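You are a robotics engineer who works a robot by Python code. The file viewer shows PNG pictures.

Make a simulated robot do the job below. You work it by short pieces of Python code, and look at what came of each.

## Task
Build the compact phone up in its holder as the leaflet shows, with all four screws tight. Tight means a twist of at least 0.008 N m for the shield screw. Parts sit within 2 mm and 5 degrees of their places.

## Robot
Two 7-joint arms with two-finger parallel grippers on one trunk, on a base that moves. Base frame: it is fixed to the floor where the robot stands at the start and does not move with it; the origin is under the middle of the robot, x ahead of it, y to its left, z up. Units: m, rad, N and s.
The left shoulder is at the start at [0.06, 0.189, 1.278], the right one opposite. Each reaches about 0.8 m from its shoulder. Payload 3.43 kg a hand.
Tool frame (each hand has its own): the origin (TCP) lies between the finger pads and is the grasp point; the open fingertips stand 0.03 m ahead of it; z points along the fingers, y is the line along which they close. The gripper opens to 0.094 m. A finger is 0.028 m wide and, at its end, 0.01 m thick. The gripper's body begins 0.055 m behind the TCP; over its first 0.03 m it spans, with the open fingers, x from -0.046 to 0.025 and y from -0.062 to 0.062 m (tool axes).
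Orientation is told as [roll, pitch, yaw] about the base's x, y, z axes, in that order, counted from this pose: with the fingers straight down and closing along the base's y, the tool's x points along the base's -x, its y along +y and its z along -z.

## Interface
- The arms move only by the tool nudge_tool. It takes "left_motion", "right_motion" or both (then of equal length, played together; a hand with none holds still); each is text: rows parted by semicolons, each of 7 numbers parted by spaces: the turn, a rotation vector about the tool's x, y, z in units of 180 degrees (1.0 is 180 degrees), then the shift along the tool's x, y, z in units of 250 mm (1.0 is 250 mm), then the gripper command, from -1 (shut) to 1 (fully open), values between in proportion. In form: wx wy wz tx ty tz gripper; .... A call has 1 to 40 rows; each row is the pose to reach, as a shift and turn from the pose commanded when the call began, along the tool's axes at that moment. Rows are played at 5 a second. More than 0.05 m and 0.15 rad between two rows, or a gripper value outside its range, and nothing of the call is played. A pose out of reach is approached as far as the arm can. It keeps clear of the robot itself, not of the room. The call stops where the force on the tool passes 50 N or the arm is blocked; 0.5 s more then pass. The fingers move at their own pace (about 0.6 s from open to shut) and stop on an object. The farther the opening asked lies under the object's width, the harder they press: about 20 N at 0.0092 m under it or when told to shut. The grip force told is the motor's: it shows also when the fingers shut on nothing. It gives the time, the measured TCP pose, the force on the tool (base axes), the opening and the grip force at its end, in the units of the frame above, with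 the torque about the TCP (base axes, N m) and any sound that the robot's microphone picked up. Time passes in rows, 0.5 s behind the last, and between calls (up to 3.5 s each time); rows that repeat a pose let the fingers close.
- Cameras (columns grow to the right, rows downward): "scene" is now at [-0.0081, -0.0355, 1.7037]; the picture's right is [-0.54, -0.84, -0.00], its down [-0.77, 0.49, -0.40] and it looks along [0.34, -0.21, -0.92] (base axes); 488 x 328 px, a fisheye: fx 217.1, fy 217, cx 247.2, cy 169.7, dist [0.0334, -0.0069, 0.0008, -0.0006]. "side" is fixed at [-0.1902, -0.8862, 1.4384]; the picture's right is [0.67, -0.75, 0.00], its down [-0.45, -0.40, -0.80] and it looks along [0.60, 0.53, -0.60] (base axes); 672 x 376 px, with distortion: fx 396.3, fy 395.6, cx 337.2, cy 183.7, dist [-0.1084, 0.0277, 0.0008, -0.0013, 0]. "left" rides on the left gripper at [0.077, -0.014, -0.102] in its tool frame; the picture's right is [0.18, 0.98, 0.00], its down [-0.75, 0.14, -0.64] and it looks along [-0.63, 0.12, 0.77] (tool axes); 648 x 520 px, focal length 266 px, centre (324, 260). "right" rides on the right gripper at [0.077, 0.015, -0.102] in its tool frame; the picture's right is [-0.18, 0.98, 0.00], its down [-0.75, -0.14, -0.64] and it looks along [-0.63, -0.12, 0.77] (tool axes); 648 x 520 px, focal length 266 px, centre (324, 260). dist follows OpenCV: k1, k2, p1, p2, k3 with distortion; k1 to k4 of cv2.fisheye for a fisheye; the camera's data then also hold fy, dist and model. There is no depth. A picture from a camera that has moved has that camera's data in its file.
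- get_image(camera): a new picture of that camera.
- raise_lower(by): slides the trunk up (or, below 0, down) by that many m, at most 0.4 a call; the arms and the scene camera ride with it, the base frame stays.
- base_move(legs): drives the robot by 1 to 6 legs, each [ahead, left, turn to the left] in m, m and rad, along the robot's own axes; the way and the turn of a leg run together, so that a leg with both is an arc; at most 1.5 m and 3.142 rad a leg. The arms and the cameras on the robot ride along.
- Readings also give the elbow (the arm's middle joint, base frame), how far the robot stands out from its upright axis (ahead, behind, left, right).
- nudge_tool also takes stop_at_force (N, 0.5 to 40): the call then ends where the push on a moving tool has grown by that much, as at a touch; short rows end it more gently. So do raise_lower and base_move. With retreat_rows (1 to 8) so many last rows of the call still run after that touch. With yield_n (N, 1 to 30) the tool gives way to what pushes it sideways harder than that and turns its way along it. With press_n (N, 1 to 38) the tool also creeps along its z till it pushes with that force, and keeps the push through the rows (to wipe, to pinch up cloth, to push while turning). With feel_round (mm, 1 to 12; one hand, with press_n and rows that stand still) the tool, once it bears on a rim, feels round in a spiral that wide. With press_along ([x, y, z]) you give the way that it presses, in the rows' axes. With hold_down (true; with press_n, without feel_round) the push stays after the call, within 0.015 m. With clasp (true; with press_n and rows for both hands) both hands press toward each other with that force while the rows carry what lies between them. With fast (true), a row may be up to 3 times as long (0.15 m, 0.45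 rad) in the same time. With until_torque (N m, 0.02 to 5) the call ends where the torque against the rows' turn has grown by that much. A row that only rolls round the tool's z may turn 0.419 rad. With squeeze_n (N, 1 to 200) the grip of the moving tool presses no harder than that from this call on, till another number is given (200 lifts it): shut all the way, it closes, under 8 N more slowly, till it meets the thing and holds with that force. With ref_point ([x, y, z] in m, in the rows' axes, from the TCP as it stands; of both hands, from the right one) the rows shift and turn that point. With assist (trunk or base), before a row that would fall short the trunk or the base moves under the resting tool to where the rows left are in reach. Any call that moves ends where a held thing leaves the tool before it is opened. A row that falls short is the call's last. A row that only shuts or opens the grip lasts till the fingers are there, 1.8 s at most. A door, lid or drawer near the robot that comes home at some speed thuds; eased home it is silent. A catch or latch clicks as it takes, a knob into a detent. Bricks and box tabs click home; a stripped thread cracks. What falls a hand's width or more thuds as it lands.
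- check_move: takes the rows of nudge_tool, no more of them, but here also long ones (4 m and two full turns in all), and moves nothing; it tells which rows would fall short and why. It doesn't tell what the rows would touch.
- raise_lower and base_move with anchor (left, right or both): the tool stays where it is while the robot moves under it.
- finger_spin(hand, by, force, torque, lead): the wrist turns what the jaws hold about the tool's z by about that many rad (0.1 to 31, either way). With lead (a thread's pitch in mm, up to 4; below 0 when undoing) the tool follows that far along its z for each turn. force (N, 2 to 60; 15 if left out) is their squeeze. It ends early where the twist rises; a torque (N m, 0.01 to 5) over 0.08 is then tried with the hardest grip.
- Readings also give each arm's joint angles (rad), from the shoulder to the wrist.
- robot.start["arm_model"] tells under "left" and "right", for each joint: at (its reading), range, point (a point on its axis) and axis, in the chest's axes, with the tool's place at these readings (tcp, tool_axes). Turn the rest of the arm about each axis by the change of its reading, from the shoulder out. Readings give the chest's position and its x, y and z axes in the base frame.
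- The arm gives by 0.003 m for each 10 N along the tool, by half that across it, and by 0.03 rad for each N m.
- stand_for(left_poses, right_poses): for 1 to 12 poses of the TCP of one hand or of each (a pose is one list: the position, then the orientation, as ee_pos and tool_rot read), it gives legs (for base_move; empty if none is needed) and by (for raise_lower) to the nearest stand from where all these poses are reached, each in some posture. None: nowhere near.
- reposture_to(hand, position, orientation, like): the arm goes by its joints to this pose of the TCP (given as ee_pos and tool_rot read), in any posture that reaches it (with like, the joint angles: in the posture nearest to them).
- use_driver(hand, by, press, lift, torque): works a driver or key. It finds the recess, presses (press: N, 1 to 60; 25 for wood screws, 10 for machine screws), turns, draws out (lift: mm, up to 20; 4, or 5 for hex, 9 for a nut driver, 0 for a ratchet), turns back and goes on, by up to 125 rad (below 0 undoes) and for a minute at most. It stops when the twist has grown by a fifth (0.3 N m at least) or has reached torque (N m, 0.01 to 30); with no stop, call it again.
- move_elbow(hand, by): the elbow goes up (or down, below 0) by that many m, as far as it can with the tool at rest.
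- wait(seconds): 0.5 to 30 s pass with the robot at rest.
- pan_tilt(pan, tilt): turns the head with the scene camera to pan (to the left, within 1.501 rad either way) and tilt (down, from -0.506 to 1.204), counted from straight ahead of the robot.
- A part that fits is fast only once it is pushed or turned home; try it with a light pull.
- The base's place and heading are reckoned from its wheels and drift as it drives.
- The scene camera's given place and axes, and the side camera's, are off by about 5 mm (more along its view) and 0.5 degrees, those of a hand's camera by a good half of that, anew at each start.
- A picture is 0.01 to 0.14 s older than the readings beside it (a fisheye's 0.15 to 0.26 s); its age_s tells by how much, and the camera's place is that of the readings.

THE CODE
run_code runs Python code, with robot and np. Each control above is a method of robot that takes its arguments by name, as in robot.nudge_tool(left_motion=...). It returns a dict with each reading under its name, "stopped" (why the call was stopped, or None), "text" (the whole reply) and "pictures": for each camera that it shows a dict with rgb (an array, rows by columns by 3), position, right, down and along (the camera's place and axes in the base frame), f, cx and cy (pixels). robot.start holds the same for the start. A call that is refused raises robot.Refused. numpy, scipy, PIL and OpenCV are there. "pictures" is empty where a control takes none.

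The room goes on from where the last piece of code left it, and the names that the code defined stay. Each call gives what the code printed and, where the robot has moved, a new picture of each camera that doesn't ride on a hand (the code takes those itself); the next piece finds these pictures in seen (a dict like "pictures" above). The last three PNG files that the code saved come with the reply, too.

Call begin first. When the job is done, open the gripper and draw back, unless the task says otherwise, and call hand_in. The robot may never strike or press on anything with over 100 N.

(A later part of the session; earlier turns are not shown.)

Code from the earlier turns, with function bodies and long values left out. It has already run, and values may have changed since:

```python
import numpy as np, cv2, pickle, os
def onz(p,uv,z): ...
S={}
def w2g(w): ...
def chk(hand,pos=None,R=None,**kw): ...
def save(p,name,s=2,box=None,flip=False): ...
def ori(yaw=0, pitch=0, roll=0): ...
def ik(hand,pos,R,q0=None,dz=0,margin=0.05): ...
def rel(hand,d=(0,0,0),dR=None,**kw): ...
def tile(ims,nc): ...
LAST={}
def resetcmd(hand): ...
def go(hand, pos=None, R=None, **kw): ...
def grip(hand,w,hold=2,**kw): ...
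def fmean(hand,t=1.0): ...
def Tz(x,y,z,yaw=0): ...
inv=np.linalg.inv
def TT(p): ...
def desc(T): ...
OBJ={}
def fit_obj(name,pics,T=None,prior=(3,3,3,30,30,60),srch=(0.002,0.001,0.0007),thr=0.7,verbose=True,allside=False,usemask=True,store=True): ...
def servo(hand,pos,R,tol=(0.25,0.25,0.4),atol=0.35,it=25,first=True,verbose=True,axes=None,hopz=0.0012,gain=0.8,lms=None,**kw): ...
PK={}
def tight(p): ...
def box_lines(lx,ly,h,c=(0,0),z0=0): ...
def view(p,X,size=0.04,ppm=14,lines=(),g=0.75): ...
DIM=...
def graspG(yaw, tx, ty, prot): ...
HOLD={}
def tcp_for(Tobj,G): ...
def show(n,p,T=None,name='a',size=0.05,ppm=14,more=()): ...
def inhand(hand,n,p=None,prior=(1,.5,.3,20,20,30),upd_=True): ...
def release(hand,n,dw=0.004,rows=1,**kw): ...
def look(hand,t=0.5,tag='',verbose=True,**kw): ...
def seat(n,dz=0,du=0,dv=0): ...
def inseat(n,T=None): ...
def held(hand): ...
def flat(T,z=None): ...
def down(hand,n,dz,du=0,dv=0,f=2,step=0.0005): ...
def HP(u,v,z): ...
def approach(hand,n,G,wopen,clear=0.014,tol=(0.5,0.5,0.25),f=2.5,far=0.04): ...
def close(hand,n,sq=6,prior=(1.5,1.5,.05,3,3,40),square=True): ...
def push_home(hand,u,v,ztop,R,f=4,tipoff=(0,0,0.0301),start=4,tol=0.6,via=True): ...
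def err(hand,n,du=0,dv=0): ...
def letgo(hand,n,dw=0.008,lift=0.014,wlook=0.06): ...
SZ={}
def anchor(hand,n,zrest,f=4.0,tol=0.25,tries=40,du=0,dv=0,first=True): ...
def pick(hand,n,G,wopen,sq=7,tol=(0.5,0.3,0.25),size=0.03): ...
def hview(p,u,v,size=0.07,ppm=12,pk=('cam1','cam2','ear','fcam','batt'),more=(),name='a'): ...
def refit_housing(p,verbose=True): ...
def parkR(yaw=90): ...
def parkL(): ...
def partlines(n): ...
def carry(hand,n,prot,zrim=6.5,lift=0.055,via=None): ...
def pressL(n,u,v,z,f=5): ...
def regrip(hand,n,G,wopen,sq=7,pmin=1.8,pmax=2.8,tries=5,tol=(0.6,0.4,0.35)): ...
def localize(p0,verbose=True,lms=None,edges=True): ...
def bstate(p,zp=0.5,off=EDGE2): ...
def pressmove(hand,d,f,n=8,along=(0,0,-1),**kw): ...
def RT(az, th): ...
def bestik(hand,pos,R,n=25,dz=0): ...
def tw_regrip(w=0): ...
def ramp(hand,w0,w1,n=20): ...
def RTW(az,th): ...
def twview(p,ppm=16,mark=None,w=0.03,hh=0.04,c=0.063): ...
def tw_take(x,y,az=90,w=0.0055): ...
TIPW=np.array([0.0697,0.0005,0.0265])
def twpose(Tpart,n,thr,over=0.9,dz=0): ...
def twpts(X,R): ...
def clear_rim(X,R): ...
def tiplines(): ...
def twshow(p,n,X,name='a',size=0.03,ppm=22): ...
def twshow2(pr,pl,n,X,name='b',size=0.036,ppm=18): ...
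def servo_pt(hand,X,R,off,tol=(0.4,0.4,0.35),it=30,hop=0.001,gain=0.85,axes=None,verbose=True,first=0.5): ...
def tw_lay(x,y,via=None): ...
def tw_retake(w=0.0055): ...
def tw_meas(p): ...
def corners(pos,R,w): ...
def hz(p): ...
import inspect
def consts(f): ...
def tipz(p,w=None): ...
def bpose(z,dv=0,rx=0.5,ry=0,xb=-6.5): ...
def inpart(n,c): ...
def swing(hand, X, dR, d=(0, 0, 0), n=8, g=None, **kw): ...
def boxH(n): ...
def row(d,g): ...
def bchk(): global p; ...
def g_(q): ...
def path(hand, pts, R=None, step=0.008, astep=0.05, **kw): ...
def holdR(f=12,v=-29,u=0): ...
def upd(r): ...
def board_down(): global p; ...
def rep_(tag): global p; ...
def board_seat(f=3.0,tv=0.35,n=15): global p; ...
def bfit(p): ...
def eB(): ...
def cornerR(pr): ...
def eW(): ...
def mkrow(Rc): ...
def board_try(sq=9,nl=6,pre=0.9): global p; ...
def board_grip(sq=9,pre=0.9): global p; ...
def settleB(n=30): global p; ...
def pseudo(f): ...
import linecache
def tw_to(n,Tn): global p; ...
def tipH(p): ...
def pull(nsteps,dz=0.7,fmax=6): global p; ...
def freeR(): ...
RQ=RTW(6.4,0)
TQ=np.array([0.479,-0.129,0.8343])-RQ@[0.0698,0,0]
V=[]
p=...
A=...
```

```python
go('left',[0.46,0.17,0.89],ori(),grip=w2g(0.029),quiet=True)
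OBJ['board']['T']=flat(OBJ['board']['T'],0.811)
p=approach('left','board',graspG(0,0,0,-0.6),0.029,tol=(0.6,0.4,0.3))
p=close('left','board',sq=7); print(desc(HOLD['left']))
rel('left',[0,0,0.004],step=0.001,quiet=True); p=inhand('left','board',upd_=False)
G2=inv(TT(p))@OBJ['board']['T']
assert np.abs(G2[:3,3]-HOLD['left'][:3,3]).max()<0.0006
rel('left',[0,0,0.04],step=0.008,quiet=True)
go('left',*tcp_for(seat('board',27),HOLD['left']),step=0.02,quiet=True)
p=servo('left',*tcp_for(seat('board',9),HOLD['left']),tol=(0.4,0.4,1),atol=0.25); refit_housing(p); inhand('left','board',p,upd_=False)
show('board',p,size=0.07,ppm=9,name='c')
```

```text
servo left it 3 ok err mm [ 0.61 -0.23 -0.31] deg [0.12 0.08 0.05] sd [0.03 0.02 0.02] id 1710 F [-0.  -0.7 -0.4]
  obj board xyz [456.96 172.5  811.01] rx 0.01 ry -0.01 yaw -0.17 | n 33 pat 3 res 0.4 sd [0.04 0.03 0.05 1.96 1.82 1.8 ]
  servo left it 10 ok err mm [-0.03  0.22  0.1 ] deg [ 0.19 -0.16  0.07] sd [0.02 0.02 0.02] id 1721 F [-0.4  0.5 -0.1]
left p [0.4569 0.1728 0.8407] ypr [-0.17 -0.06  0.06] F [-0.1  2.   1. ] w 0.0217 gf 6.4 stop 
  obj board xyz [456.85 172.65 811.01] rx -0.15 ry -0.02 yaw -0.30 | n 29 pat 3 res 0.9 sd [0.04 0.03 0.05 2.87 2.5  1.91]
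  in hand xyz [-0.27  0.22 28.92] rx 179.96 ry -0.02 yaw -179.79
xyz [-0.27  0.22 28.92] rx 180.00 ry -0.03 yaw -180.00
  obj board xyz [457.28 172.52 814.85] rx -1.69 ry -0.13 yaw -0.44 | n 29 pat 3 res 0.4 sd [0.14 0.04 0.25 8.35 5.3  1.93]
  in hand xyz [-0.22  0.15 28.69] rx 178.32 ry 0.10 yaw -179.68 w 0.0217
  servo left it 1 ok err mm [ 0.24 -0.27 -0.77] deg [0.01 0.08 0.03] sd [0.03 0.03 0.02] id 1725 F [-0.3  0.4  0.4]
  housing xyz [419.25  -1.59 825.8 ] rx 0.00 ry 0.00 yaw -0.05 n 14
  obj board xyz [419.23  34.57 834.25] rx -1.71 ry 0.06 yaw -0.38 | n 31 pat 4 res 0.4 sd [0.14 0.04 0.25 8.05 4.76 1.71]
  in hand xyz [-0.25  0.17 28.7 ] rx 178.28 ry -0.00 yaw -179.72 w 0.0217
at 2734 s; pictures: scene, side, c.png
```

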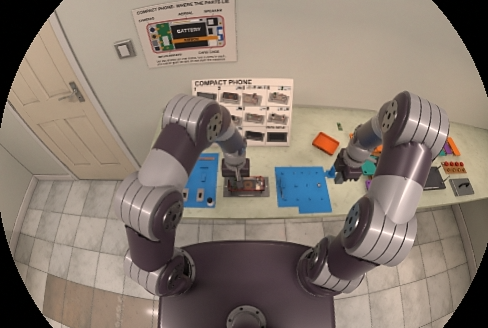

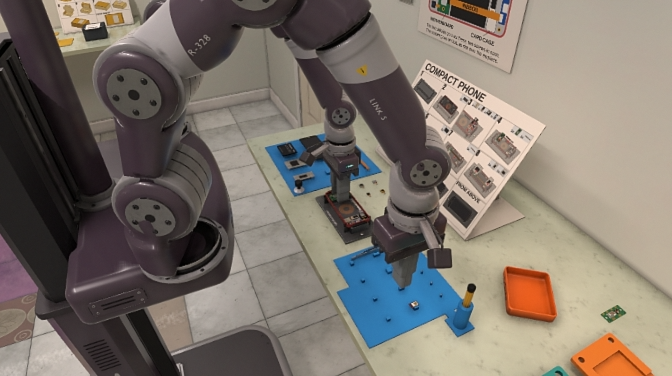

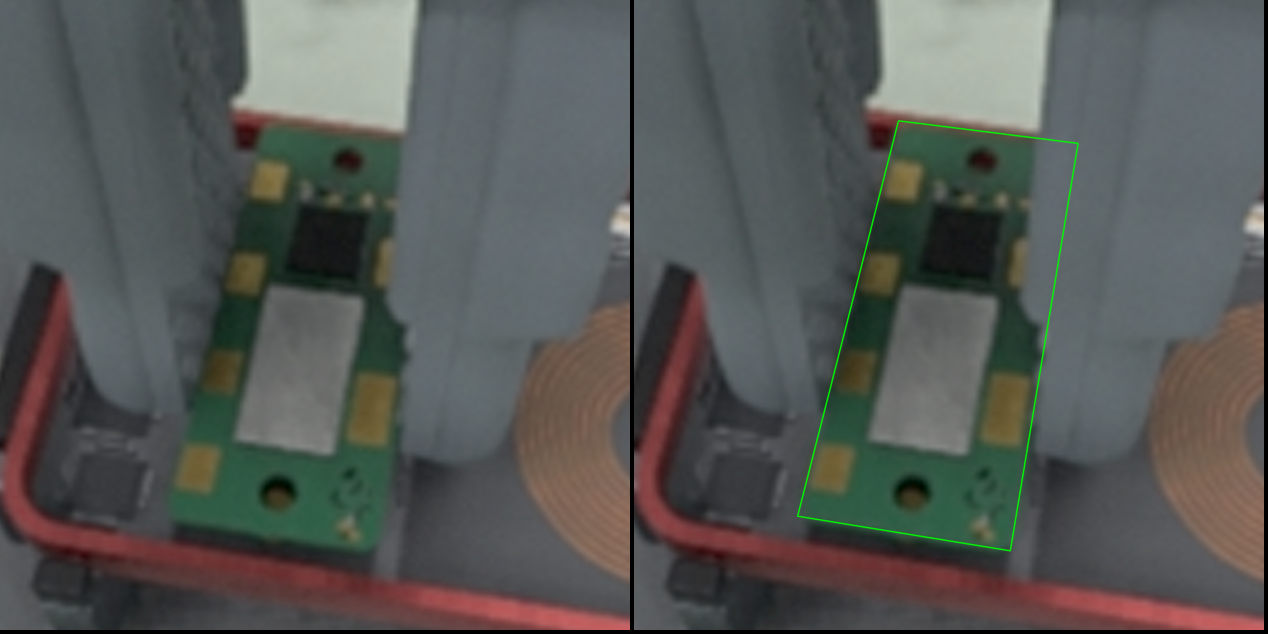

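```python
lib=r'''
def trunk_to(hand,by,f=None):
    kw={} if f is None else dict(stop_at_force=f)
    r=robot.raise_lower(by=float(by),**kw); upd(r)
    for h_ in('left','right'): resetcmd(h_)
    return r
'''
open('lib21.py','a').write(lib); exec(lib)
G=inv(TT(p))@flat(OBJ['board']['T']); G[:3,3]=[-0.00025,0.00017,0.0288]; HOLD['left']=G; print(desc(G))
p=down('left','board',7.0)
for k in range(6):
    p=servo('left',*tcp_for(seat('board',6.2),HOLD['left']),tol=(0.2,0.2,0.5),atol=0.2,hopz=0.0008,first=False,it=40); refit_housing(p,False)
    e=err('left','board'); r=trunk_to('left',-(e[2]-3.3)*1e-3,1.5)
    F=fmean('left',0.5); p=look('left',0,verbose=False); e=err('left','board'); print(k,np.round(e,2),np.round(F,1),bool(r['stopped']))
    if e[2]<4.2: break
    trunk_to('left',(6.2-e[2])*1e-3); p=look('left',verbose=False)
inhand('left','board',p,upd_=False,prior=(1,.5,1,40,40,30)); refit_housing(p); print(inseat('board'))
show('board',p,size=0.07,ppm=9,name='c')
```

```text
xyz [-0.25  0.17 28.8 ] rx 179.99 ry 0.06 yaw -179.72
  down: stopped False F [ 0.4  0.2 -0.1] by hand xyz [-0.33 -0.02  7.3 ] rx 0.00 ry -0.03 yaw -0.35
  servo left it 9 ok err mm [ 0.09  0.06 -0.11] deg [ 0.06 -0.    0.15] sd [0.03 0.03 0.02] id 1736 F [-0.2 -1.1  0.2]
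0 [0.73 0.9  5.16] [-0.   0.1 -0.1] True
  servo left it 21 ok err mm [ 0.13 -0.07  0.45] deg [0.05 0.01 0.11] sd [0.03 0.03 0.02] id 1760 F [-0.2 -0.2 -0.1]
1 [-1.01  0.27  4.91] [-0.1 -0.5 -0.2] True
  servo left it 4 ok err mm [ 0.    0.02 -0.32] deg [0.06 0.03 0.1 ] sd [0.03 0.03 0.02] id 1767 F [ 0.8  0.  -0.1]
2 [-0.36  1.03  4.84] [ 0.  -0.4 -0. ] True
  servo left it 8 ok err mm [-0.05 -0.14 -0.18] deg [0.06 0.06 0.1 ] sd [0.03 0.03 0.02] id 1778 F [ 0.4 -1.2 -0.9]
3 [-0.65  0.73  4.84] [0.3 0.1 0.2] True
  servo left it 40 NOT OK err mm [ 0.61 -0.49 -0.88] deg [0.06 0.04 0.08] sd [0.03 0.03 0.02] id 1821 F [ 0.1  0.1 -0.6]
4 [0.28 0.31 3.25] [ 0.  -0.3 -0.1] False
  obj board xyz [418.84  35.24 829.81] rx -1.25 ry 0.38 yaw 0.14 | n 27 pat 2 res 0.6 sd [0.24 0.06 0.43 9.07 7.36 2.09]
  in hand xyz [-0.02  0.1  28.04] rx 178.69 ry -0.29 yaw -179.74 w 0.0217
  housing xyz [418.96  -1.37 825.8 ] rx 0.00 ry 0.00 yaw 0.16 n 26
xyz [0.07 0.16 4.01] rx -1.25 ry 0.38 yaw -0.02
at 2803 s; pictures: scene, side, c.png
```

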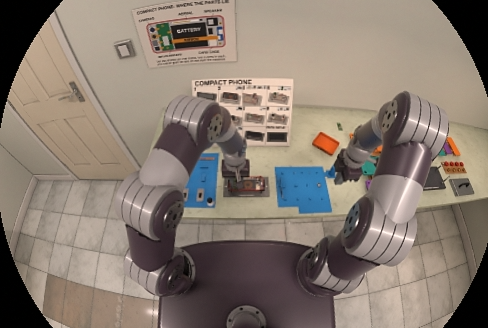

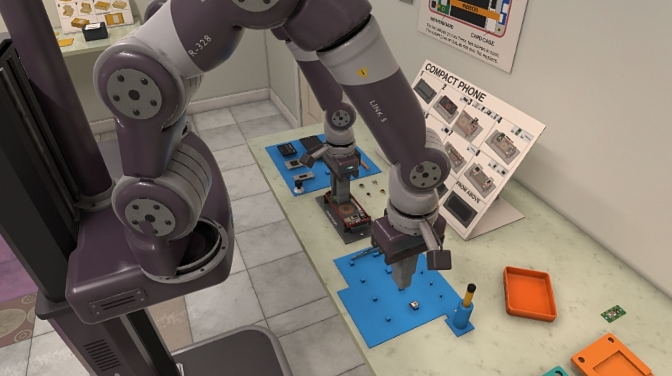

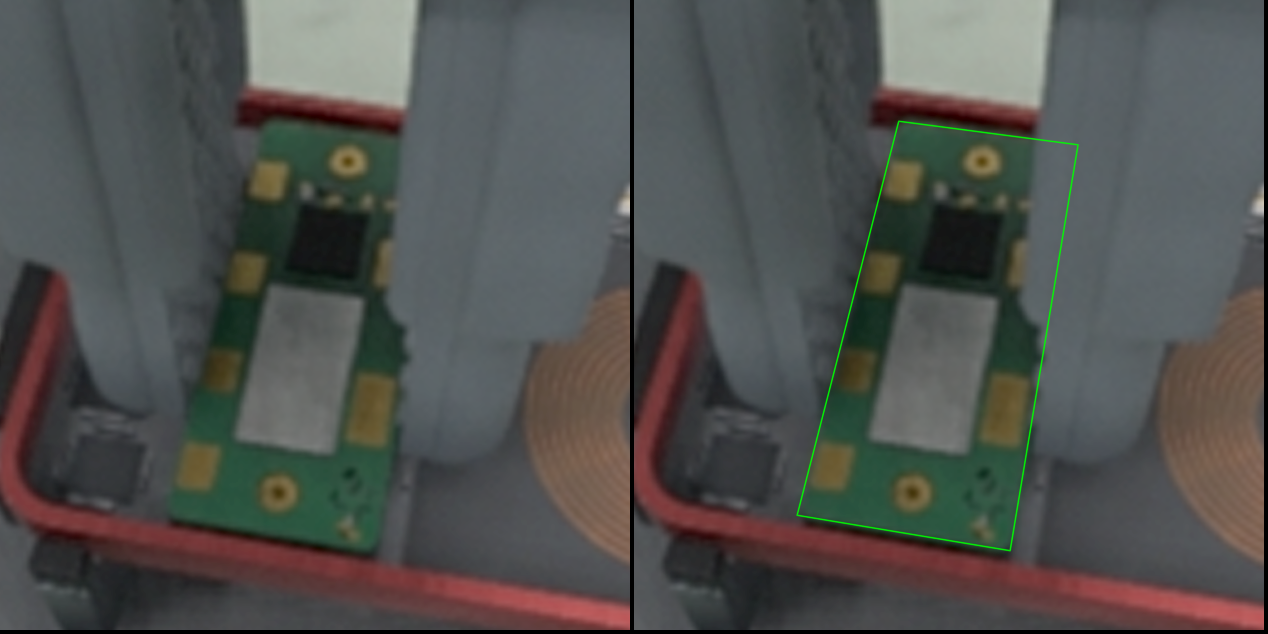

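```python
grip('left',S['left_gripper_width']+0.004,hold=3); F=fmean('left',0.6); print(F)
assert np.abs(F[:2]).max()<0.8
rel('left',[0,0,0.014],step=0.003,quiet=True); grip('left',0.06)
V=[]
for (x,y,z,yw) in [(0.42,0.035,0.88,0),(0.42,0.04,0.885,-60),(0.42,0.03,0.885,50)]:
    go('left',(x,y,z),ori(yw),quiet=True); p=look('left',verbose=False); refit_housing(p,False); V.append(tight(p))
Tb=fit_obj('board',V,seat('board'),prior=(1,1,1,40,40,40)); print(inseat('board'))
A=[view(p,HP(0,42,3),0.07,9.3,[(OBJ['board']['T'],box_lines(*DIM['board']),(0,255,0))]) for p in V[:2]]
save(tile(A,2),'c',1); parkL()
```

```text
left p [0.4179 0.0344 0.8584] ypr [ 0.52 -0.17  0.06] F [ 0.4  0.7 -0.4] w 0.0258 gf 0.1 stop 
[-0.0667  0.1782  0.13  ]
left p [0.4192 0.034  0.8723] ypr [ 0.52 -0.29  0.11] F [0.2 0.2 0. ] w 0.0597 gf 0.0 stop 
  obj board xyz [418.88  35.23 826.07] rx -0.09 ry 0.06 yaw 0.09 | n 93 pat 6 res 0.5 sd [0.03 0.02 0.06 6.54 3.04 1.35]
xyz [0.12 0.08 0.27] rx -0.09 ry 0.06 yaw -0.04
at 2818 s; pictures: scene, side, c.png
```

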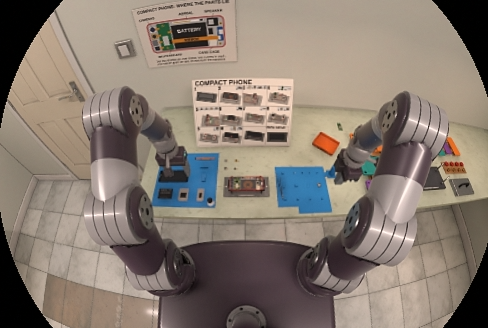

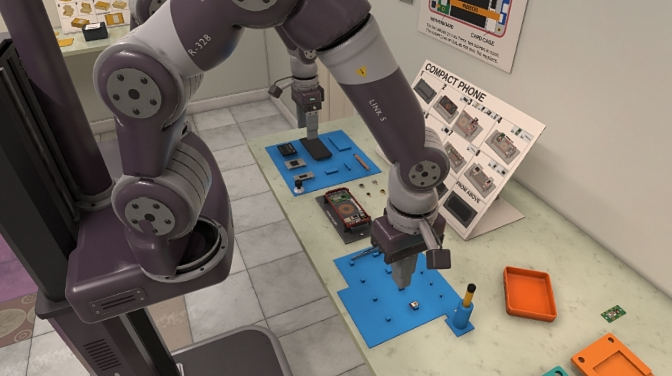

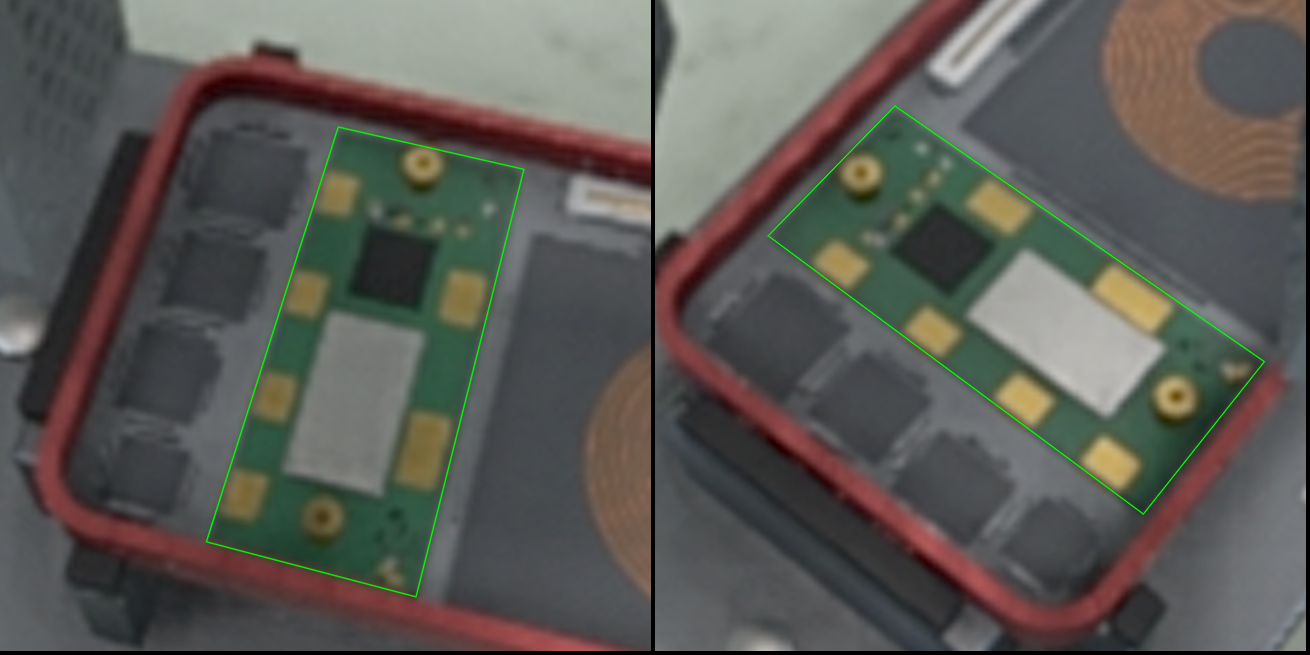

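```python
grip('right',0.016,hold=1); go('right',(0.42,-0.12,0.93),ori(90),quiet=True); look('right',verbose=False)
for n,G in [('fcam',graspG(90,-3,0,1.75)),('ear',graspG(90,-1.5,0,1.6)),('cam1',graspG(180,3,0,2.7))]:
    pos,R=tcp_for(OBJ[n]['T'],G); print(n,chk('right',pos,R))
G=graspG(90,-3,0,1.75)
p=pick('right','fcam',G,0.016)
show('fcam',p,size=0.035,ppm=16,name='c')
```

```text
right p [ 0.3588 -0.3203  0.9669] ypr [90.13  0.06  0.23] F [ 0.  -0.1 -0.4] w 0.0159 gf 0.0 stop 
fcam every row is in reach
ear every row is in reach
cam1 every row is in reach
  servo right it 1 ok err mm [ 0.31  0.04 -0.47] deg [-0.12  0.21 -0.13] sd [0.03 0.03 0.05] id 1828 F [ 0.3  0.1 -0.4]
  obj fcam xyz [505.58  46.74 800.  ] rx -0.00 ry 0.00 yaw 0.08 | n 10 pat 0 res 0.5 sd [ 0.07  0.08  0.05  1.99  2.   11.06]
  servo right it 11 ok err mm [ 0.19  0.22 -0.18] deg [-0.23  0.32 -0.1 ] sd [0.03 0.03 0.05] id 1840 F [0.7 0.1 0. ]
right p [0.5047 0.0455 0.8313] ypr [90.01 -0.29 -0.11] F [1.1 0.3 0.4] w 0.0071 gf 6.5 stop 
  obj fcam xyz [505.22  47.08 800.  ] rx 0.00 ry -0.00 yaw -0.98 | n 4 pat 0 res 0.4 sd [ 0.21  0.13  0.05  3.    3.   24.33]
  in hand xyz [-2.87  0.12 31.71] rx -179.66 ry -0.10 yaw -89.03
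  protrusion 1.61
at 2839 s; pictures: scene, side, c.png
```

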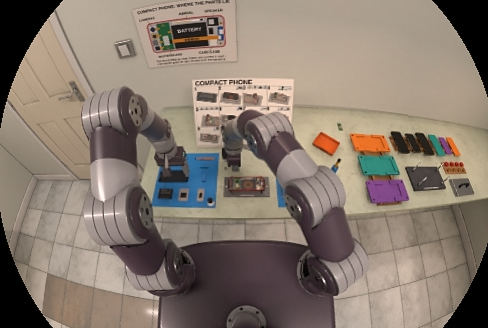

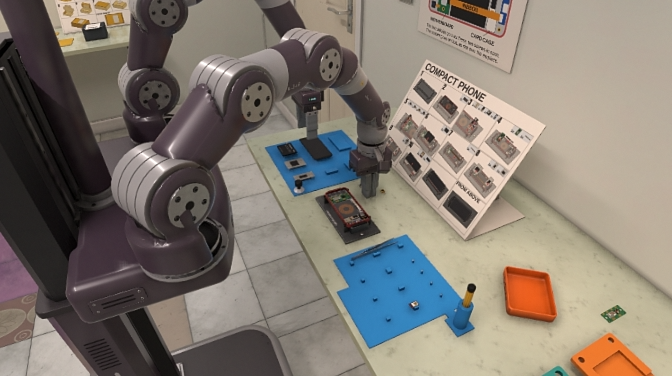

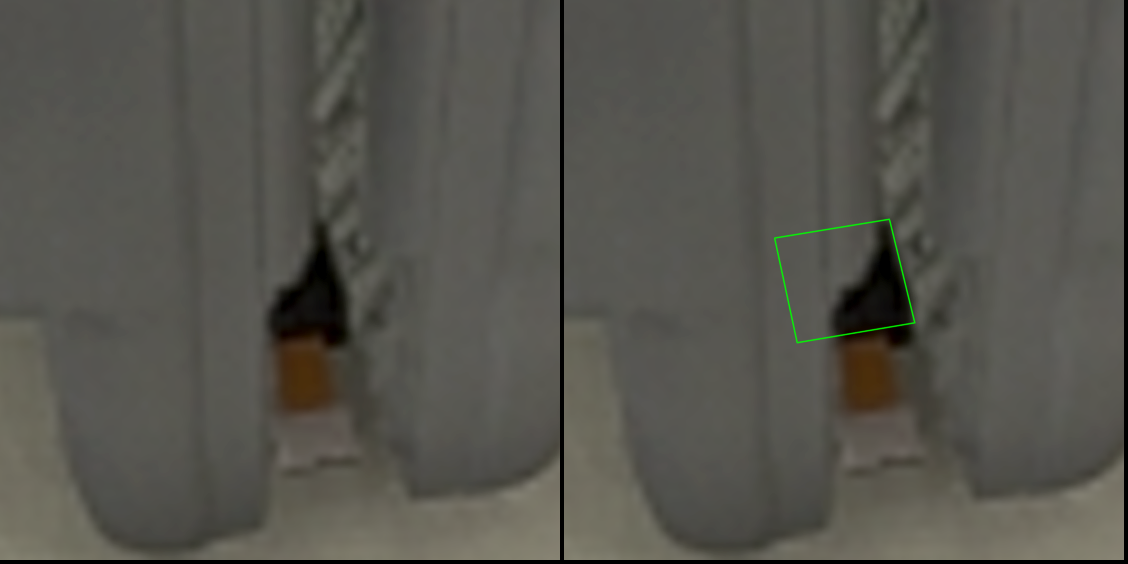

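```python
print('from the pose before the grip',desc(inv(TT(p))@Tz(0.50558,0.04674,0.8)))
def carry2(hand,n,prot,zrim=6.5,lift=0.05,via=None,tol=0.2):
    xs=[]
    def ih(p=None):
        p=inhand(hand,n,p,prior=(1,.3,.05,3,3,10),upd_=False); xs.append((inv(TT(p))@OBJ[n]['T'])[:3,3]*1e3); return p
    rel(hand,[0,0,0.008],step=0.002,quiet=True); ih()
    rel(hand,[0,0,lift],step=0.015,quiet=True)
    if via: via()
    pos,R=tcp_for(seat(n,10),HOLD[hand])
    go(hand,pos+[0,0,0.012],R,step=0.02,quiet=True)
    p=servo(hand,pos,R,tol=(0.5,0.5,0.7),atol=0.3); refit_housing(p); ih(p)
    return p
HOLD['right']=graspG(90,-2.75,0.03,1.61)
p=carry2('right','fcam',1.61)
hview(p,-15,50,0.045,14,more=[(held('right'),partlines('fcam'),(0,255,0))],name='c')
```

```text
from the pose before the grip xyz [-2.53 -0.24 31.72] rx -179.66 ry -0.09 yaw -90.01
  obj fcam xyz [504.54  46.21 807.33] rx -0.40 ry -0.06 yaw 0.15 | n 4 pat 0 res 0.4 sd [0.1  0.12 0.05 2.99 3.   9.51]
  in hand xyz [-2.83  0.21 31.71] rx 180.00 ry -0.00 yaw -90.13 w 0.0071
  servo right it 6 ok err mm [ 0.47 -0.42  0.3 ] deg [ 0.13  0.11 -0.09] sd [0.03 0.03 0.05] id 1849 F [-0.   0.5 -1. ]
  housing xyz [418.98  -1.29 825.8 ] rx 0.00 ry 0.00 yaw 0.09 n 13
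  obj fcam xyz [398.85  54.34 836.1 ] rx 0.13 ry 0.11 yaw 0.08 | n 4 pat 0 res 0.2 sd [0.1  0.12 0.05 2.99 3.   9.47]
  in hand xyz [-2.84  0.13 31.71] rx 180.00 ry 0.00 yaw -90.04 w 0.0071
at 2849 s; pictures: scene, side, c.png
```

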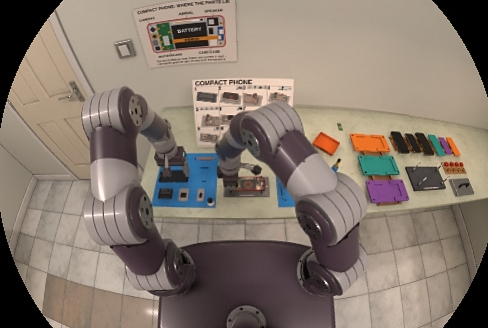

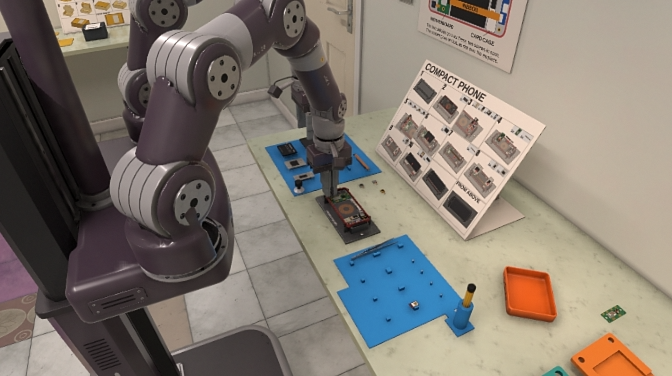

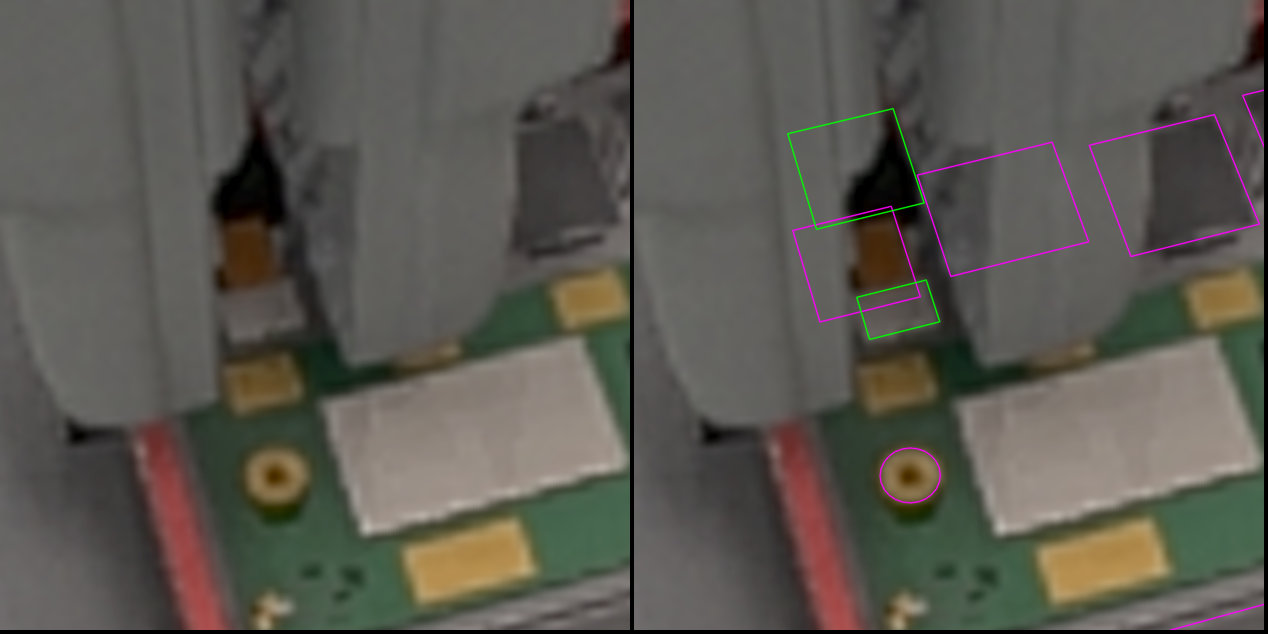

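```python
def drop_in(hand,n,prot,zrim=6.5,tol=0.18,dw=0.006):
    pos,R=tcp_for(seat(n,zrim-prot+1.6),HOLD[hand])
    go(hand,pos,R,step=0.001,stop_at_force=2.5,quiet=True)
    p=anchor(hand,n,zrim-prot,f=3.5,tol=tol,tries=70)
    letgo(hand,n,dw=dw,wlook=0.05)
    p=LAST[hand]; hview(p,PK[n][0],51,0.04,16,more=[(OBJ[n]['T'],partlines(n),(0,255,0))],name='c'); return p
HOLD['right']=graspG(90,-2.83,0.05,1.61)
p=drop_in('right','fcam',1.61)
T=fit_obj('fcam',tight(p),prior=(1,1,1,80,80,60),store=False); print(inseat('fcam',T))
```

```text
anchored after 33 err [ 0.06 -0.11  4.93] F [0.8 0.6 5.4] rms [0.24 0.82 5.   0.71 1.76 3.81]
  hand shift [ 0.02 -0.04  0.27]
right p [0.3966 0.0509 0.8742] ypr [90.64 -0.    0.17] F [-0.7 -0.4 -0.3] w 0.0502 gf 0.0 stop 
  housing xyz [418.87  -1.24 825.8 ] rx 0.00 ry 0.00 yaw 0.16 n 15
  obj fcam xyz [398.38  55.05 825.8 ] rx 0.01 ry -0.00 yaw -0.26 | n 12 pat 0 res 0.5 sd [ 0.08  0.08  0.05  1.99  2.   11.13]
  landed xyz [-0.04  0.41  0.  ] rx 0.01 ry -0.00 yaw -0.42
  obj fcam xyz [398.39  55.05 825.96] rx 1.05 ry -0.72 yaw -0.16 | n 12 pat 0 res 0.4 sd [ 0.2   0.49  0.82 26.42 60.04 12.36]
xyz [-0.04  0.41  0.16] rx 1.05 ry -0.72 yaw -0.32
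at 2885 s; pictures: scene, side, a.png, c.png
```

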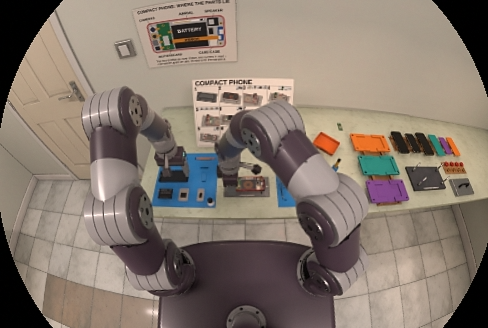

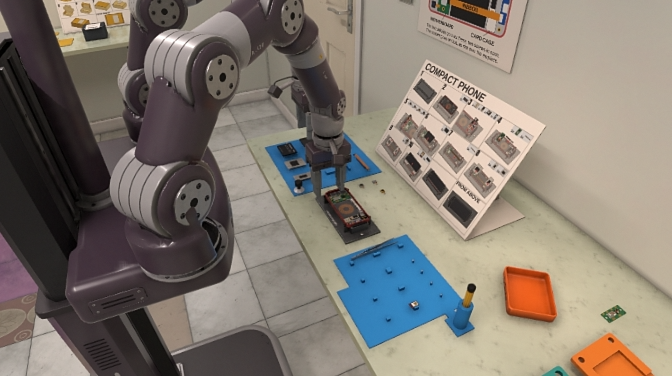

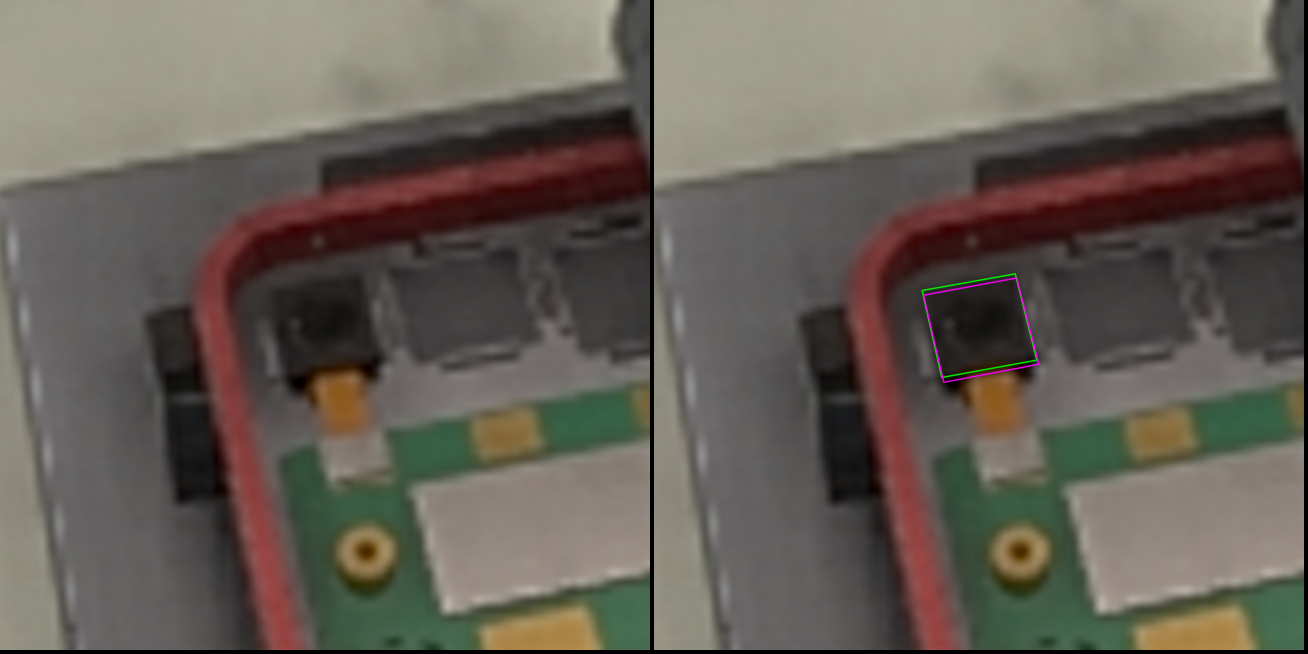

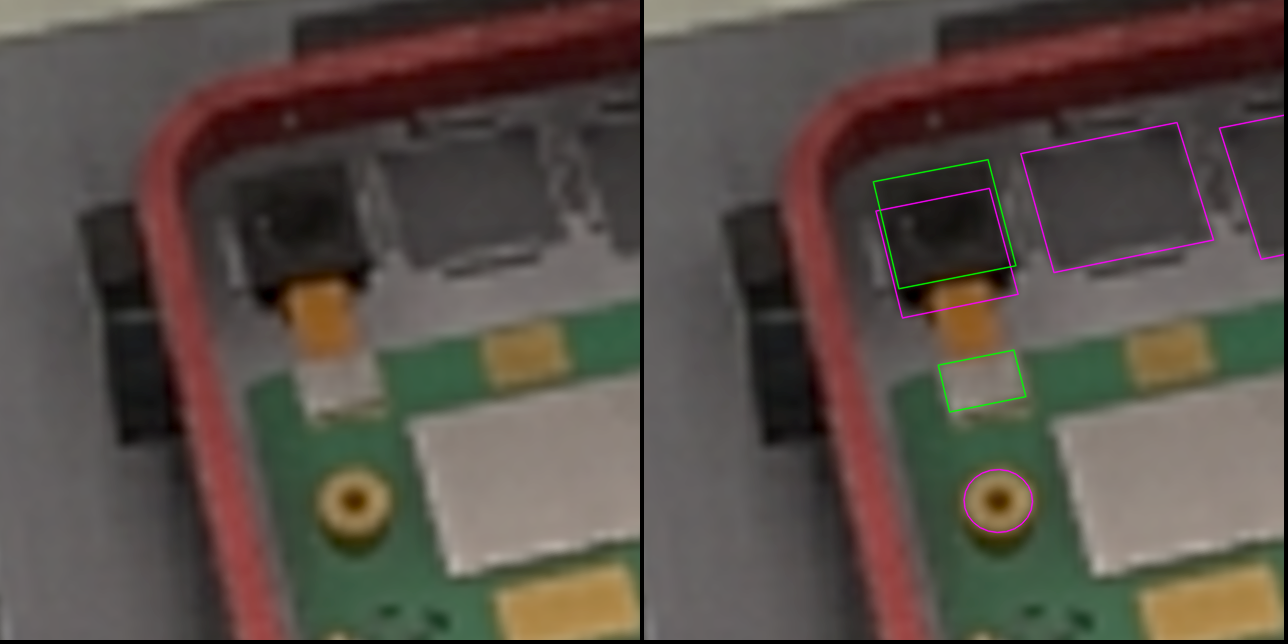

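```python
def check_press(n,u,v,z,pr):
    parkR(); go('left',HP(PK[n][0]*0.5,52,58),ori(0),grip=w2g(0.06),quiet=True); pl=look('left',verbose=False); refit_housing(pl,False)
    T=fit_obj(n,[tight(pl),tight(pr)],seat(n,0.2),prior=(1,1,1,80,80,60),store=False); e=inv(seat(n))@T; print('  two views',desc(e))
    save(tile([view(q,HP(PK[n][0],52,2),0.03,20,[(T,partlines(n),(0,255,0))]) for q in(pl,pr)],2),'b',1)
    if e[2,3]>0.00065 or np.abs(e[:2,3]).max()>0.0006: print('NOT FLAT'); return False
    s=pressL(n,u,v,z); return s
s=check_press('fcam',-10.3,51,3.3,p)
p=LAST['left']; hview(p,-10,48,0.05,13,more=[(OBJ['fcam']['T'],partlines('fcam'),(0,255,0))],name='c'); fit_obj('board',tight(p),prior=(1,1,.3,20,20,20)); print(inseat('board'))
```

```text
obj fcam xyz [398.42  54.85 826.33] rx 1.19 ry -1.34 yaw -0.80 | n 26 pat 0 res 0.6 sd [ 0.12  0.08  0.17 20.68 43.4   9.64]
  two views xyz [-0.03  0.31  0.53] rx 1.19 ry -1.34 yaw -0.96
  >> heard: snap
left p [0.4074 0.0512 0.8593] ypr [ 0.23  0.23 -0.17] F [-0.4 -1.5  1.4] w 0.0001 gf 16.2 stop stopped in row 12 (left hand): the force on the tool changed
  touch: snap True tip [-11.21  52.38   3.59]
  press: snap False F [0.8 1.4 4.9] tip [-11.24  52.23   3.48]
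SNAP True
left p [0.407  0.0506 0.873 ] ypr [ 0.29 -0.06  0.11] F [ 0.5  0.2 -0.4] w 0.0596 gf 0.1 stop 
  loc left 1895 n 121 med 0.09 d [-0.41 -0.34  1.16 -0.88 -1.09 -0.38] sd [0.03 0.03 0.02] tcp [407.27  50.53 873.91] [ 0.3  -0.    0.02]
  housing xyz [418.8   -1.28 825.8 ] rx 0.00 ry 0.00 yaw 0.20 n 28
  obj fcam xyz [398.48  54.77 825.8 ] rx 0.00 ry 0.00 yaw -0.81 | n 14 pat 0 res 1.0 sd [ 0.09  0.06  0.02  1.    1.   11.43]
xyz [0.15 0.18 0.  ] rx 0.00 ry 0.00 yaw -1.01
  obj board xyz [418.62  35.35 826.1 ] rx 0.08 ry 0.49 yaw 0.10 | n 35 pat 2 res 0.8 sd [0.15 0.03 0.26 8.34 5.57 2.19]
xyz [0.04 0.18 0.3 ] rx 0.08 ry 0.49 yaw -0.10
at 2907 s; pictures: scene, side, b.png, c.png
```

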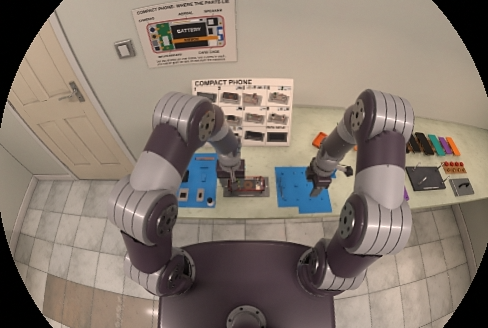

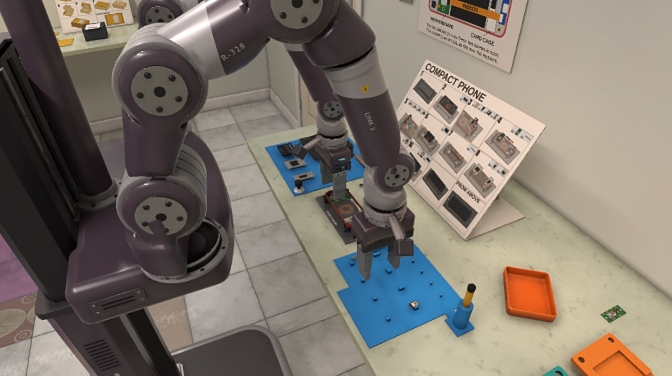

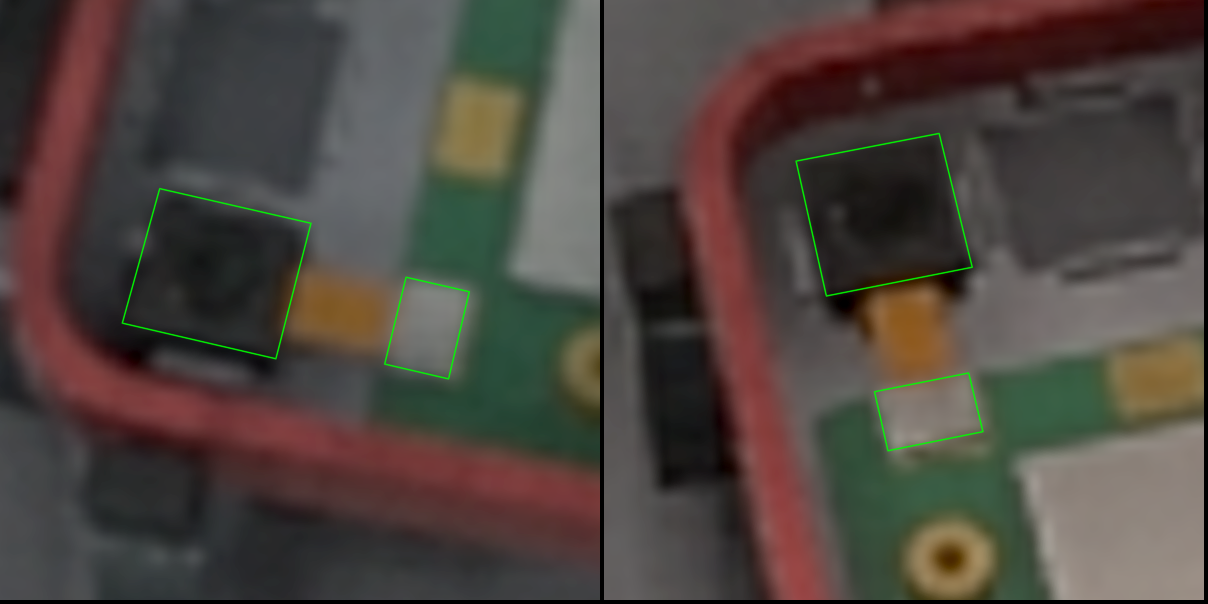

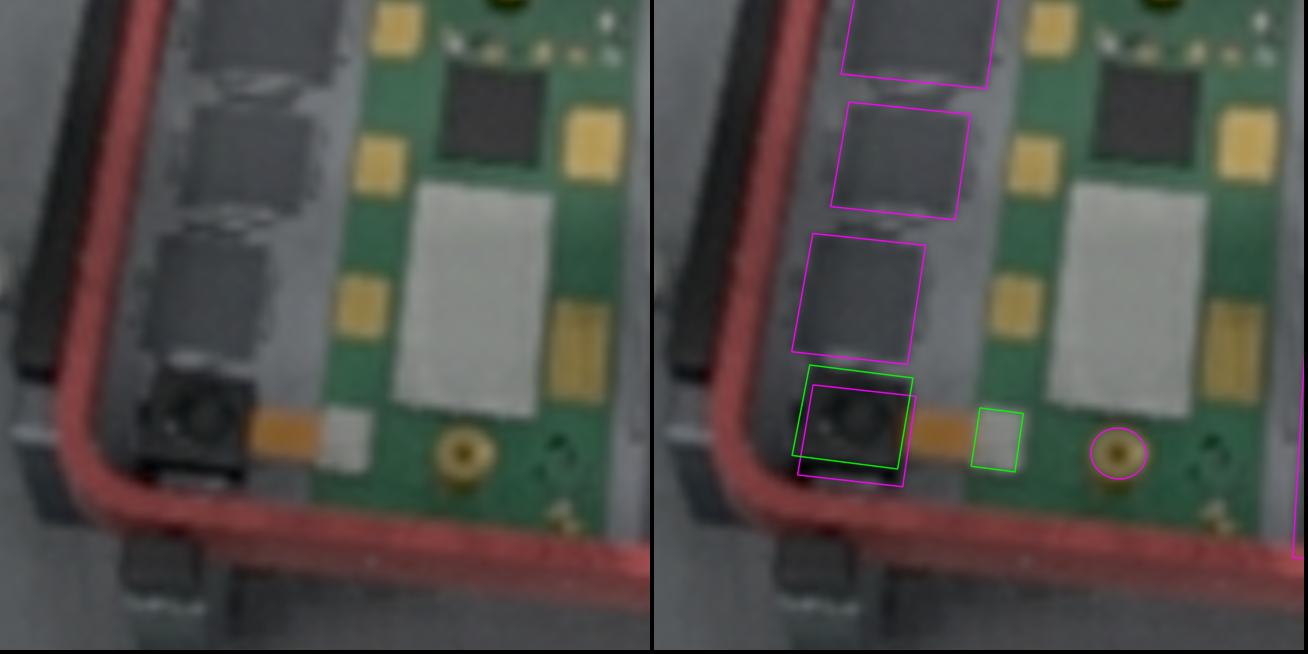

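```python
parkL()
grip('right',0.019,hold=0); go('right',(0.47,-0.02,0.92),ori(90),quiet=True); look('right',verbose=False)
p=pick('right','ear',graspG(90,-1.5,0,1.7),0.019)
prot=HOLD['right'][2,3]*1e3-30.1; print(desc(HOLD['right']))
assert 1.2<prot<2.1
HOLD['right']=graspG(90,HOLD['right'][0,3]*1e3,0.03,prot)
p=carry2('right','ear',prot)
hview(p,-8,50,0.045,14,more=[(held('right'),partlines('ear'),(0,255,0))],name='c')
```

```text
right p [ 0.3678 -0.242   0.9088] ypr [89.55  0.06 -0.17] F [-0.1  0.4  0.5] w 0.0203 gf 0.0 stop 
  >> right hand out of reach, approached as far as the arm can: row 5 (row 5: joint 6 at its end (1 is at the shoulder); short by 0.005 m and 0.0 rad)
Traceback (most recent call last):
  File "code261", line 3, in <module>
    p=pick('right','ear',graspG(90,-1.5,0,1.7),0.019)
  File "code120", line 2, in pick
    p=approach(hand,n,G,wopen,tol=tol)
  File "code78", line 5, in approach
    go(hand,pos+[0,0,far],R,grip=w2g(wopen),quiet=True)
    ~~^^^^^^^^^^^^^^^^^^^^^^^^^^^^^^^^^^^^^^^^^^^^^^^^^
Halt: move ended early
at 2916 s; pictures: scene, side
```

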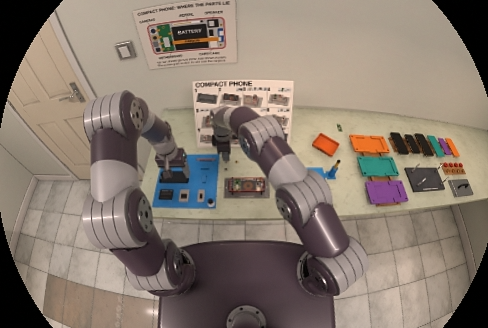

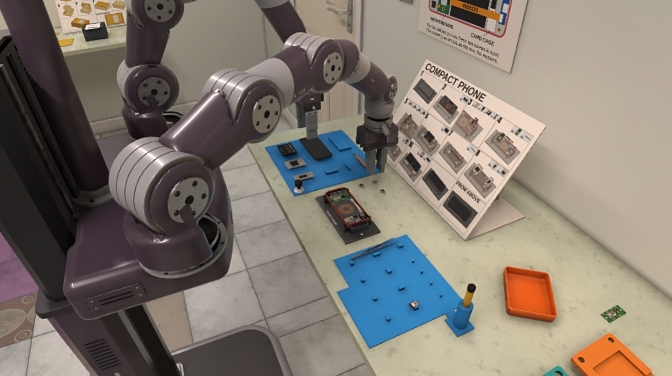

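```python
look('right',verbose=False); go('right',(0.47,-0.04,0.91),ori(90),quiet=True); parkR()
go('left',(0.48,0.12,0.91),ori(90),grip=w2g(0.019),quiet=True); look('left',verbose=False)
pos,R=tcp_for(OBJ['ear']['T'],graspG(90,-1.5,0,1.7)); print(chk('left',pos,R)); print(ik('left',*tcp_for(seat('ear',5),graspG(90,-1.5,0,1.7))))
p=pick('left','ear',graspG(90,-1.5,0,1.7),0.019)
prot=HOLD['left'][2,3]*1e3-30.1; print(desc(HOLD['left']))
assert 1.2<prot<2.1
HOLD['left']=graspG(90,HOLD['left'][0,3]*1e3,0.1,prot)
p=carry2('left','ear',prot)
hview(p,-8,50,0.045,14,more=[(held('left'),partlines('ear'),(0,255,0))],name='c')
```

```text
every row is in reach
(array([-0.3706,  0.5036,  0.6723,  1.5557, -0.0044,  0.4094,  1.9509]), np.float64(7.123062224424596e-05), np.float64(5.2933073480446746e-05))
  servo left it 1 ok err mm [-0.39 -0.15  0.49] deg [ 0.17 -0.04 -0.19] sd [0.04 0.04 0.07] id 1900 F [-0.1 -0.1 -0.8]
  obj ear xyz [546.41  87.19 800.  ] rx -0.01 ry -0.01 yaw 0.33 | n 14 pat 0 res 0.9 sd [0.06 0.07 0.05 1.99 2.   8.11]
  servo left it 2 ok err mm [ 0.29 -0.08 -0.14] deg [ 0.25  0.09 -0.04] sd [0.03 0.03 0.06] id 1903 F [ 0.7 -0.4  0.1]
left p [0.5452 0.0852 0.8306] ypr [90.64 -0.06  0.23] F [ 0.8 -0.1  1.1] w 0.0101 gf 11.1 stop 
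  obj ear xyz [546.01  86.53 800.  ] rx -0.02 ry -0.01 yaw 1.21 | n 9 pat 0 res 1.1 sd [ 0.18  0.08  0.05  2.99  3.   17.52]
  in hand xyz [-1.06  0.28 31.33] rx 179.97 ry 0.25 yaw -90.54
  protrusion 1.23
xyz [-1.06  0.28 31.33] rx 179.97 ry 0.00 yaw -90.00
  obj ear xyz [545.98  87.27 807.86] rx -0.03 ry 0.26 yaw 0.76 | n 9 pat 0 res 1.4 sd [0.1  0.08 0.05 2.98 3.   8.92]
  in hand xyz [-1.03  0.19 31.33] rx 179.97 ry 0.01 yaw -90.10 w 0.0101
  servo left it 7 ok err mm [-0.13 -0.03 -0.27] deg [ 0.09 -0.1  -0.01] sd [0.04 0.03 0.03] id 1913 F [0.5 0.6 0.2]
  housing xyz [418.72  -1.17 825.8 ] rx 0.00 ry 0.00 yaw 0.17 n 15
  obj ear xyz [409.72  56.13 835.52] rx 0.07 ry -0.10 yaw 0.28 | n 9 pat 0 res 0.8 sd [0.09 0.08 0.05 2.99 3.   8.82]
  in hand xyz [-1.01  0.13 31.33] rx 179.98 ry 0.00 yaw -90.09 w 0.0101
at 2946 s; pictures: scene, side, c.png
```

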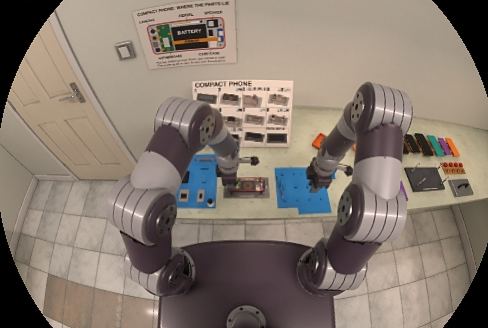

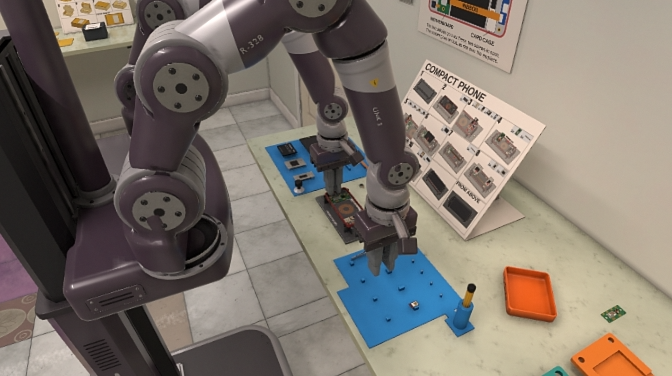

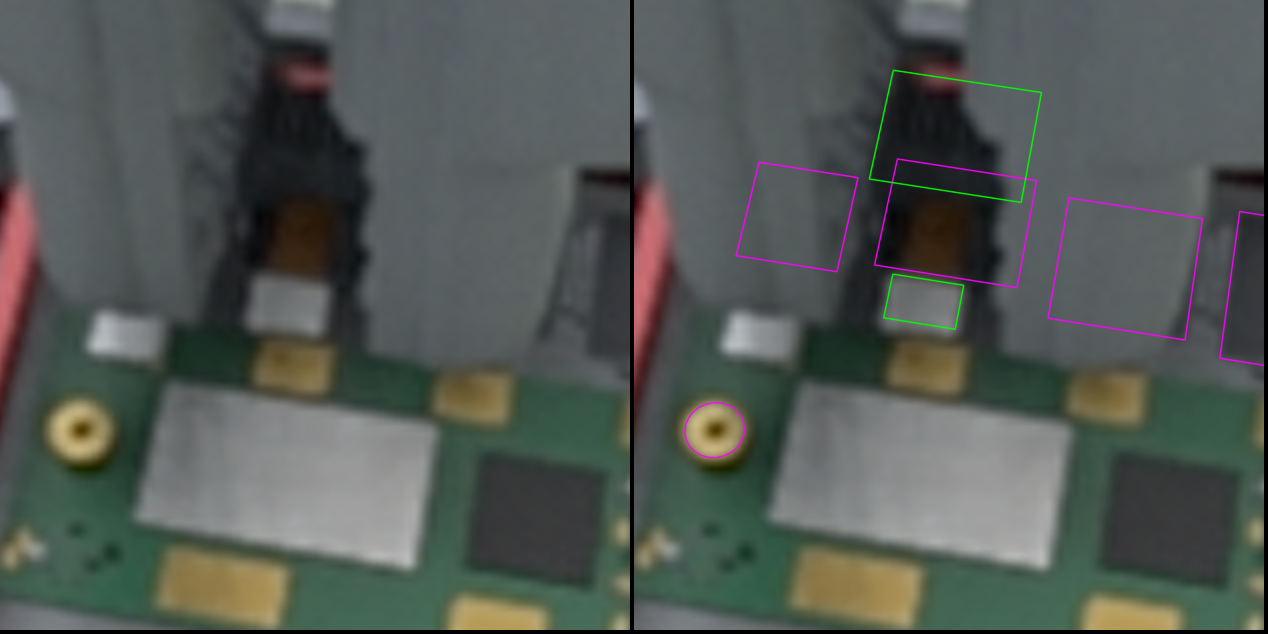

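```python
HOLD['left']=graspG(90,-1.02,0.14,1.23)
p=drop_in('left','ear',1.23); pa=p
T=fit_obj('ear',tight(p),prior=(1,1,1,80,80,60),store=False); print(inseat('ear',T))
```

```text
anchored after 3 err [0.06 0.14 5.2 ] F [ 0.6 -0.6  2.8] rms [0.17 0.19 5.17 1.39 0.99 4.04]
  hand shift [ 0.17 -0.2  -0.01]
left p [0.41   0.0541 0.8763] ypr [90.13 -0.46  0.  ] F [0.8 0.2 0.4] w 0.0498 gf 0.0 stop 
  housing xyz [418.82  -1.26 825.8 ] rx 0.00 ry 0.00 yaw 0.30 n 16
  obj ear xyz [409.78  56.45 825.8 ] rx 0.00 ry -0.00 yaw 0.68 | n 16 pat 1 res 0.5 sd [0.05 0.06 0.05 1.99 2.   7.09]
  landed xyz [ 0.04  0.29 -0.  ] rx 0.00 ry -0.00 yaw 0.38
  obj ear xyz [409.85  56.52 825.75] rx 0.62 ry -1.04 yaw 0.46 | n 14 pat 1 res 0.5 sd [ 0.17  0.45  0.81 24.59 52.53  9.03]
xyz [ 0.11  0.36 -0.05] rx 0.62 ry -1.04 yaw 0.16
at 2960 s; pictures: scene, side, a.png, c.png
```

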